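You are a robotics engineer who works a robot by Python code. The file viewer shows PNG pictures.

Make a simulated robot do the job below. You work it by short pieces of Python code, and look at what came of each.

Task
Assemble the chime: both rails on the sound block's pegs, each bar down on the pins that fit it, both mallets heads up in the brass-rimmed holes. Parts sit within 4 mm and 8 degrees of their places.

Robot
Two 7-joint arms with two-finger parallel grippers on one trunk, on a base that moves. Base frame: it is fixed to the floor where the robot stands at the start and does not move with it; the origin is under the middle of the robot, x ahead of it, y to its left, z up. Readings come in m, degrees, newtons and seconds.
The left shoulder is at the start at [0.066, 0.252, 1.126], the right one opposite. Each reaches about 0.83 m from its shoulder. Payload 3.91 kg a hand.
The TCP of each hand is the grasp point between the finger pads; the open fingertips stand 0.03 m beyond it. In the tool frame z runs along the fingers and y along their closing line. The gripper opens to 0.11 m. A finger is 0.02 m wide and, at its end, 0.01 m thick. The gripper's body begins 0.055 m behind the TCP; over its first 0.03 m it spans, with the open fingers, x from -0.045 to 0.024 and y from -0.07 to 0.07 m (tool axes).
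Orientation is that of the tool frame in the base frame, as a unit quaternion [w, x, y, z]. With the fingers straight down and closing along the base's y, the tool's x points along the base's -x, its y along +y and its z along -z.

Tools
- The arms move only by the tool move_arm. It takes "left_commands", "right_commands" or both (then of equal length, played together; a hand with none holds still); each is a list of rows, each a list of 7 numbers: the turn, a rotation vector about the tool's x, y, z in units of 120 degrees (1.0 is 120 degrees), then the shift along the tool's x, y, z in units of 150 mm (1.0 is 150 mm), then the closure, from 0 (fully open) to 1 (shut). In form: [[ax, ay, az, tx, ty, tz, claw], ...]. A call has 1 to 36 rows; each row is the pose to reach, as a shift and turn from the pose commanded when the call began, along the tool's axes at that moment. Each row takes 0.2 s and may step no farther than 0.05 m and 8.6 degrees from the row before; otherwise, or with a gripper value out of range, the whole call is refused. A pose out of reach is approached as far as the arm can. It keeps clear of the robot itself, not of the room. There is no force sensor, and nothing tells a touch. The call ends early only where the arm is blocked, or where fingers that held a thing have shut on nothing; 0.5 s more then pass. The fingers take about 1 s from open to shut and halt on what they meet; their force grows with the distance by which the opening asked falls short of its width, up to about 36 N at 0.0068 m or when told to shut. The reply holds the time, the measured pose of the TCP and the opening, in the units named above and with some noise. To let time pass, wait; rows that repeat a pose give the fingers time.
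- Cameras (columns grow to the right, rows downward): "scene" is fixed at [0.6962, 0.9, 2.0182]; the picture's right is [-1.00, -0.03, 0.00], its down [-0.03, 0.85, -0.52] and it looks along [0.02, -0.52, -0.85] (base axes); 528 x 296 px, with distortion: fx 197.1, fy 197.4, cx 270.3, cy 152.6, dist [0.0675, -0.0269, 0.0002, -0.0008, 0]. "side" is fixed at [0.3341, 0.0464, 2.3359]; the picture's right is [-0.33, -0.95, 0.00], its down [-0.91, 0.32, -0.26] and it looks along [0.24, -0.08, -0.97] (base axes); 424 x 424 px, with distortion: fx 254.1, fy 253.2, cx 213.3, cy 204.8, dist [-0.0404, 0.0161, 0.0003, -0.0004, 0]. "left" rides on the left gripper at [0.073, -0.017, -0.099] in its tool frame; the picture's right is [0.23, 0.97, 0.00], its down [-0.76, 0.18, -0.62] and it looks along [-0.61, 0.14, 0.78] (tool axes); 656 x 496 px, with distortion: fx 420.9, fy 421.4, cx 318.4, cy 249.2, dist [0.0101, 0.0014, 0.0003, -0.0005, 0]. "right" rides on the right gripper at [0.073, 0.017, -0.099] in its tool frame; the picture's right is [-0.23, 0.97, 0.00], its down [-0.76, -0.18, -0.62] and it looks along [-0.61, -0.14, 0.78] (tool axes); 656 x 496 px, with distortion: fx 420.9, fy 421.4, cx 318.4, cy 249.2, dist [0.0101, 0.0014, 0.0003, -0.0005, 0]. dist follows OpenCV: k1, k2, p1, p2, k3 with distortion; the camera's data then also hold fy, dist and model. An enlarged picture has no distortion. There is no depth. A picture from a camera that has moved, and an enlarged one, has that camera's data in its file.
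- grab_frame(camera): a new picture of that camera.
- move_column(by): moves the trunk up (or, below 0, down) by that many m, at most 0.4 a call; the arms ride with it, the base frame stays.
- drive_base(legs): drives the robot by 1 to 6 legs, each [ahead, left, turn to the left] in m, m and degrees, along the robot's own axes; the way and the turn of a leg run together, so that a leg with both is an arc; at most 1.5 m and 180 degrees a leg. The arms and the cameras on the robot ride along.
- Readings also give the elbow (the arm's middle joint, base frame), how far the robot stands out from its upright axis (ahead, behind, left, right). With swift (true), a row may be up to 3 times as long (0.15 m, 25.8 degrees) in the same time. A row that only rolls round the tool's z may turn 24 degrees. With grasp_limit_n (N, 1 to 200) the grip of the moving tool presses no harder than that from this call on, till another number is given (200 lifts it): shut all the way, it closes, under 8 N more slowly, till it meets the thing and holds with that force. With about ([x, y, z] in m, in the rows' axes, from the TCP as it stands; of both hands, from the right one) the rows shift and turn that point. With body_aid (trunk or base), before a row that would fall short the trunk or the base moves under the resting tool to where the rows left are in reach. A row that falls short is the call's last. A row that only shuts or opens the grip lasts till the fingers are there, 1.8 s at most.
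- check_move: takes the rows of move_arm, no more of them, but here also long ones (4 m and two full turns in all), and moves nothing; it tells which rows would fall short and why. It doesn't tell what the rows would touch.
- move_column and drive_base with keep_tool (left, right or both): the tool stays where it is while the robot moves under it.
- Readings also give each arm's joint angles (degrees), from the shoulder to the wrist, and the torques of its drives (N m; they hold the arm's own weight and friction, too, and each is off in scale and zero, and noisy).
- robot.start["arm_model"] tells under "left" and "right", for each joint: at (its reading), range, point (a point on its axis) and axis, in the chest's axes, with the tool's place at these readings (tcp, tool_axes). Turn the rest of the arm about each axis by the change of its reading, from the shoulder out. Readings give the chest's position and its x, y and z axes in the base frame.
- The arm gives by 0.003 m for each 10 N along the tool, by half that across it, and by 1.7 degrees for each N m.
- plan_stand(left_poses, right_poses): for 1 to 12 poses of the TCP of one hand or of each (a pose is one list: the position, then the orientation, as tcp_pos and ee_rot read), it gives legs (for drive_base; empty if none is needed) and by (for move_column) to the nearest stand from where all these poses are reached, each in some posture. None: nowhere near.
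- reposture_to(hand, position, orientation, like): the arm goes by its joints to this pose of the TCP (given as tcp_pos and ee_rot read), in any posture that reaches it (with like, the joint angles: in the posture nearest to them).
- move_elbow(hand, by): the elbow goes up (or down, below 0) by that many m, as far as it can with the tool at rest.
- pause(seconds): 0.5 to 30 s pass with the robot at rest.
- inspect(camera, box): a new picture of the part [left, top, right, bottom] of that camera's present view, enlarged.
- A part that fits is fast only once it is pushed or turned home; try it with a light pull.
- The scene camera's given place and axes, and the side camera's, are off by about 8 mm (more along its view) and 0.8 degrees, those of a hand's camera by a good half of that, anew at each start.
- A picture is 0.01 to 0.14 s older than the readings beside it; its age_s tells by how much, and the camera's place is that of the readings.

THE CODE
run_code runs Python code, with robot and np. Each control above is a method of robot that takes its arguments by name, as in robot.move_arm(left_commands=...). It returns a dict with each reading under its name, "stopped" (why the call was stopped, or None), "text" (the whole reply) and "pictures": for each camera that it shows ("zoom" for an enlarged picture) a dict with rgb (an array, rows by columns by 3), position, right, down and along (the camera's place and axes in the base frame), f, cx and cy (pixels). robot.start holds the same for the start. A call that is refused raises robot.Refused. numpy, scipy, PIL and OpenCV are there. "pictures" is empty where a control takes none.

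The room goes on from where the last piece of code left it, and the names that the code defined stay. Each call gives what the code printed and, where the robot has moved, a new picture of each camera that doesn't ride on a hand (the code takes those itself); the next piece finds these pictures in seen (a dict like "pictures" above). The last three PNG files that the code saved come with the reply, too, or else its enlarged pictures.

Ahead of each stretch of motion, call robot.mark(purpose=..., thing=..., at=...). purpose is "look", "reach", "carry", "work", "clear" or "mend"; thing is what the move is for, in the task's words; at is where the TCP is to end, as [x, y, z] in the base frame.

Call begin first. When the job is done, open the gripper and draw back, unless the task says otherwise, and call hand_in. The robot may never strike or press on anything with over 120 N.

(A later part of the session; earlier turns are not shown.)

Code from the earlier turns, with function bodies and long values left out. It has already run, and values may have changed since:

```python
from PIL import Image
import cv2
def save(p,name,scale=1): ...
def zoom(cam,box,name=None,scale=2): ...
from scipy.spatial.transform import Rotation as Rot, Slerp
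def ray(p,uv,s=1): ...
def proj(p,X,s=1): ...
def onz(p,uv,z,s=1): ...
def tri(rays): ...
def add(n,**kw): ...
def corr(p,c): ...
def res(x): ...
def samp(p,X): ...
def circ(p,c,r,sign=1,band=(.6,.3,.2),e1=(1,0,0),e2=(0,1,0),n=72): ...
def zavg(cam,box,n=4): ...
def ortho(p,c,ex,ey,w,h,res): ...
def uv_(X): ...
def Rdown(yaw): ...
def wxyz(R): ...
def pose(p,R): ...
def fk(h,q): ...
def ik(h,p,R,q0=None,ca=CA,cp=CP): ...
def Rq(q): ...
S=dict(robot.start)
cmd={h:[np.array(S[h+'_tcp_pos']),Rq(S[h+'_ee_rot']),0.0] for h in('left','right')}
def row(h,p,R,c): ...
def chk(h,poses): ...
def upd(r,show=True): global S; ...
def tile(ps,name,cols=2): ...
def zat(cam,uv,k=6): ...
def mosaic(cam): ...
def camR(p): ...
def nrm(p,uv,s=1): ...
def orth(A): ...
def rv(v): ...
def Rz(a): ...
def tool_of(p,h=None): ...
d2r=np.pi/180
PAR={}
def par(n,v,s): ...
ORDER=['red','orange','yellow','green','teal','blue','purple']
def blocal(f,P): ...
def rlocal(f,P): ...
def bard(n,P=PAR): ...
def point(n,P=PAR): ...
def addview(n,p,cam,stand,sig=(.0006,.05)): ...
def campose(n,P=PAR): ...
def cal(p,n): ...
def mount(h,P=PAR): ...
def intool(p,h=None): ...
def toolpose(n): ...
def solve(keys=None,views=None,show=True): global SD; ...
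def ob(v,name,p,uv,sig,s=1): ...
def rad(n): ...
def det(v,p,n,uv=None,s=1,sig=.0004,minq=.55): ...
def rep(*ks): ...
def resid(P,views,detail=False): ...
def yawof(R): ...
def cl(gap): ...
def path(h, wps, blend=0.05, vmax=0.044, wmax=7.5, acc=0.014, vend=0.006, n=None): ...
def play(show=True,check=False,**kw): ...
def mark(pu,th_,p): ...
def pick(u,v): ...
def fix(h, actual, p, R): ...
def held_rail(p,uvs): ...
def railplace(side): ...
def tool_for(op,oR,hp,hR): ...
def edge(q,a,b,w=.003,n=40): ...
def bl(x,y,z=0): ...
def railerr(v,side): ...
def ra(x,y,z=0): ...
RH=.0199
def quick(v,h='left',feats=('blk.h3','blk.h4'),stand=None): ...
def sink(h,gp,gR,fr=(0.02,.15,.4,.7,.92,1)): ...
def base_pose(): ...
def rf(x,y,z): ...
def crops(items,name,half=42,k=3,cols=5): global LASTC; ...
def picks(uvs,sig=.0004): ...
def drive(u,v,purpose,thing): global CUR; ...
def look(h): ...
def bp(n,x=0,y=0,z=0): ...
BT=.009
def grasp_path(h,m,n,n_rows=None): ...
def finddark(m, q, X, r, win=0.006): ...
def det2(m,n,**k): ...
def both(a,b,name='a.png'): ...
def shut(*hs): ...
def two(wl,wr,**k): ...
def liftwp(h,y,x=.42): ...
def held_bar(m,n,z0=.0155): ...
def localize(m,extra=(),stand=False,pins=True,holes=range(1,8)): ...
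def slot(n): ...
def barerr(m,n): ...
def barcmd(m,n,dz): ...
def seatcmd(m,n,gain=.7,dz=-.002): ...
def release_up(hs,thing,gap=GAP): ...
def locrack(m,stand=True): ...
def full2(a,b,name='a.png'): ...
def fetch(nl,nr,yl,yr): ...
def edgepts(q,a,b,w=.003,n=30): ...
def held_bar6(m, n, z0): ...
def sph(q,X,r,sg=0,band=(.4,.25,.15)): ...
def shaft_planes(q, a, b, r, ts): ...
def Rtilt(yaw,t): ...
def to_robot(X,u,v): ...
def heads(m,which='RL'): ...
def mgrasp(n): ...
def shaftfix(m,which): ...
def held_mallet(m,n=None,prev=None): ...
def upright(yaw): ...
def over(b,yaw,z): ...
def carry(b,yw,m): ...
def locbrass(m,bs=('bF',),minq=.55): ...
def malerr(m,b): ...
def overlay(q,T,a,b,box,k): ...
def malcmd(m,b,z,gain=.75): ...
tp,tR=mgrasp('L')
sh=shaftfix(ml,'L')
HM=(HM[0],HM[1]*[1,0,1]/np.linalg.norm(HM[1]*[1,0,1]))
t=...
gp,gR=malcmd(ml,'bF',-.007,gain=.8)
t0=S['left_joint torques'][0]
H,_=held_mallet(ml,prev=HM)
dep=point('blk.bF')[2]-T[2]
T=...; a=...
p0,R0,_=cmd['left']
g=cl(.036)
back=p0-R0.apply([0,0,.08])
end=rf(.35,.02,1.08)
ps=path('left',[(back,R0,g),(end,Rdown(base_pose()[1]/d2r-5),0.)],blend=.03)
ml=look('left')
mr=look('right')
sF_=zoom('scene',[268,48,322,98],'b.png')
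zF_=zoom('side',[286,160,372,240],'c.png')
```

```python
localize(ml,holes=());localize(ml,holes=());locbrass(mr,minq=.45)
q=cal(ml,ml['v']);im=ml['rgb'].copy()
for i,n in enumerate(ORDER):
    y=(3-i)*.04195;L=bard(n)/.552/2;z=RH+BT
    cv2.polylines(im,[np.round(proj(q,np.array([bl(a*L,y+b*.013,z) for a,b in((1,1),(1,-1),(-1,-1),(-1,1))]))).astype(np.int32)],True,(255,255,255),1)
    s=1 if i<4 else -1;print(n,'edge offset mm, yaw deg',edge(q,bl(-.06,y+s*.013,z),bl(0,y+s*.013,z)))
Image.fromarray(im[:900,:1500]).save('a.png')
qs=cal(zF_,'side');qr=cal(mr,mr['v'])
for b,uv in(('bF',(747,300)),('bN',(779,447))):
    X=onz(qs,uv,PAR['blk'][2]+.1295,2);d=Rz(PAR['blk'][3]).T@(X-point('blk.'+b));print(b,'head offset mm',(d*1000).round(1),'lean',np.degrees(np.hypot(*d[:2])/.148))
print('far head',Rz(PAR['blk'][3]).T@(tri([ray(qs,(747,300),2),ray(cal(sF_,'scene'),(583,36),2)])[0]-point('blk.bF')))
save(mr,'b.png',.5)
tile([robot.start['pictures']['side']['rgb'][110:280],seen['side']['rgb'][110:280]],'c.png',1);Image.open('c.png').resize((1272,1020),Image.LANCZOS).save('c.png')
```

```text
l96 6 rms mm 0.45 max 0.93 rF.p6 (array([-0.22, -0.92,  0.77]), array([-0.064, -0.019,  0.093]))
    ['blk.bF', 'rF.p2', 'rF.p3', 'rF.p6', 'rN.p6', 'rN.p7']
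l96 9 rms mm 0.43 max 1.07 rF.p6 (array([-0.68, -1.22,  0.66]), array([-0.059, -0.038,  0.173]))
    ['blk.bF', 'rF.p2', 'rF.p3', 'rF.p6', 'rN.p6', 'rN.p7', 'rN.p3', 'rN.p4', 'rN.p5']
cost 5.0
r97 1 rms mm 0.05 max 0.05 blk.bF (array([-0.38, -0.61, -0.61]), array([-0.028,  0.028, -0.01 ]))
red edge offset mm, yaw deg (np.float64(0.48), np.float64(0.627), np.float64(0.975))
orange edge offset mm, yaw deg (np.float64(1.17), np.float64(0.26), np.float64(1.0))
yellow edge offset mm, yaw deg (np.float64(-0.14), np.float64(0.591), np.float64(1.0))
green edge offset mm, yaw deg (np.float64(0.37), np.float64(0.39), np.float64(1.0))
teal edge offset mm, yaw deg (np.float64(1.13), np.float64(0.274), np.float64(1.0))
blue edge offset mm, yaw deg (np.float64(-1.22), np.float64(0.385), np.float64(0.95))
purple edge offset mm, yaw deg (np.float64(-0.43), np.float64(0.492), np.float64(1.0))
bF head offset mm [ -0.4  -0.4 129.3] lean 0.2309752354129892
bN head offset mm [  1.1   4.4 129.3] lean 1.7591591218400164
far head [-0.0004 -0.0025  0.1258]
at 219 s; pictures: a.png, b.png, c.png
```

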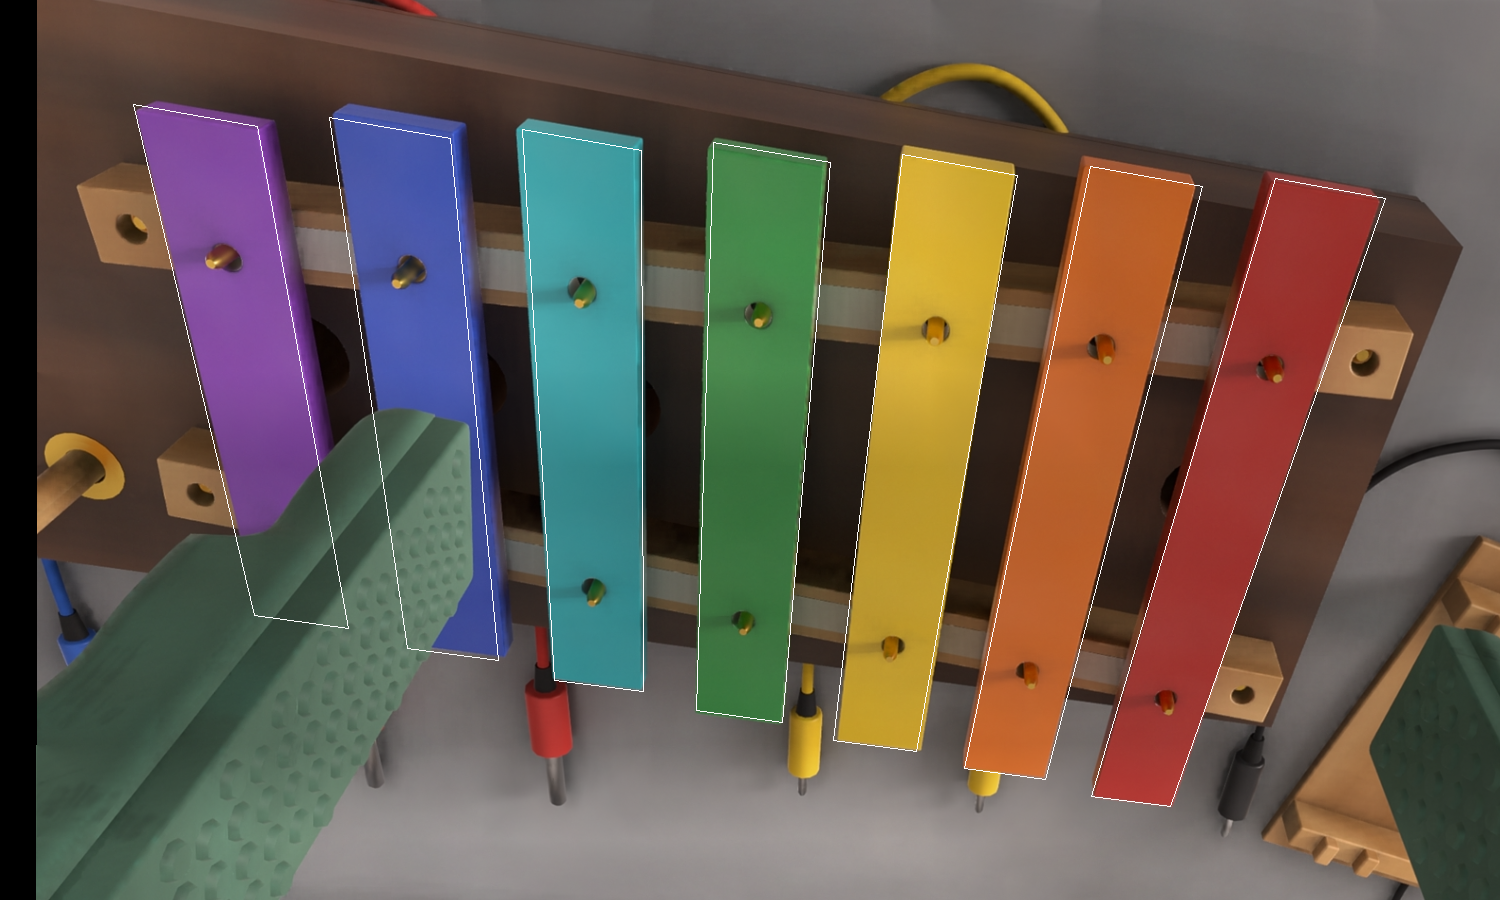

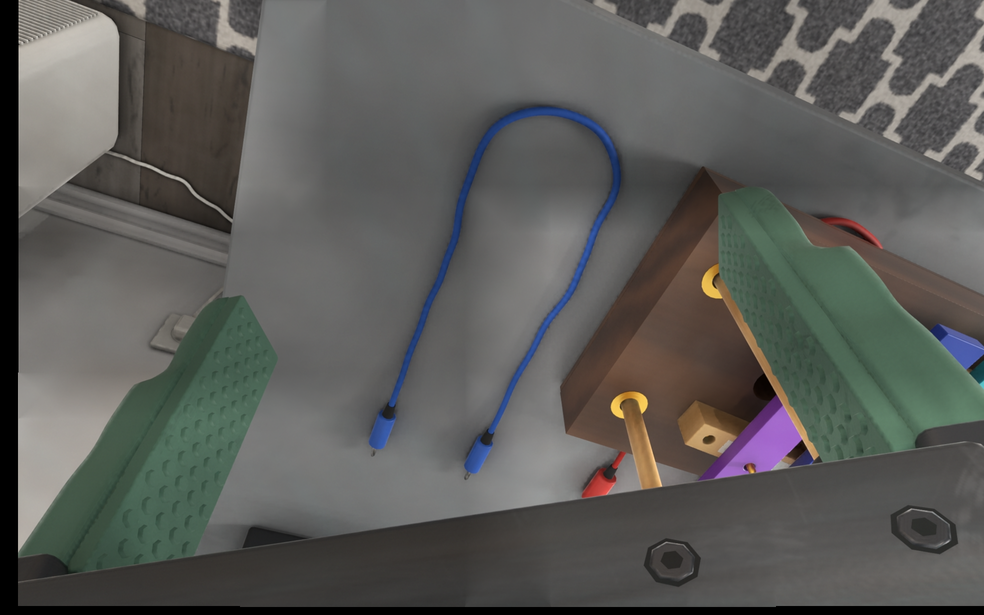

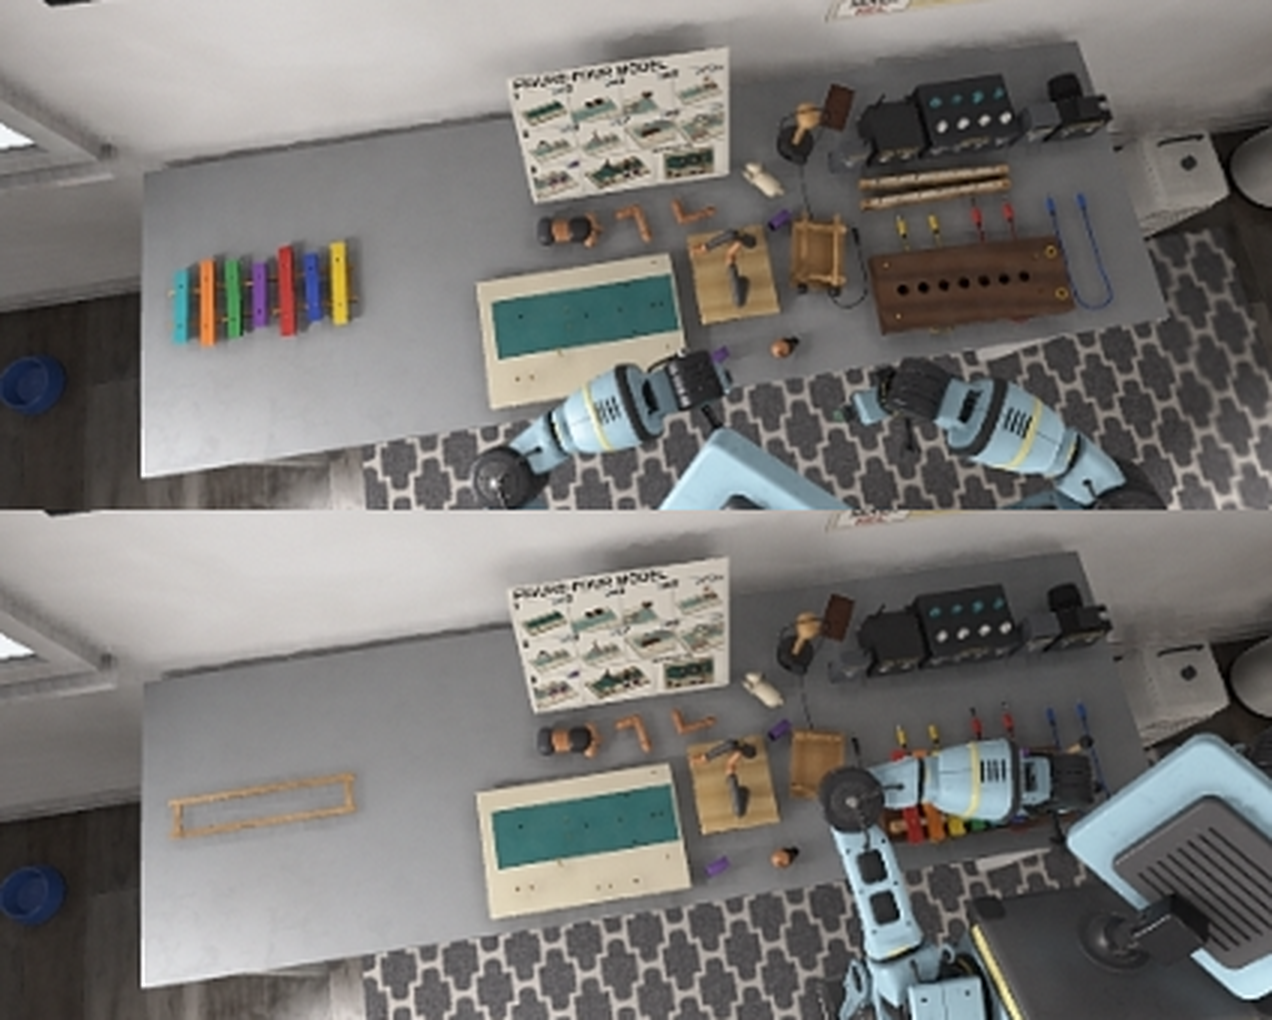

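Request:
hand_in()

```text
Handed in.
```

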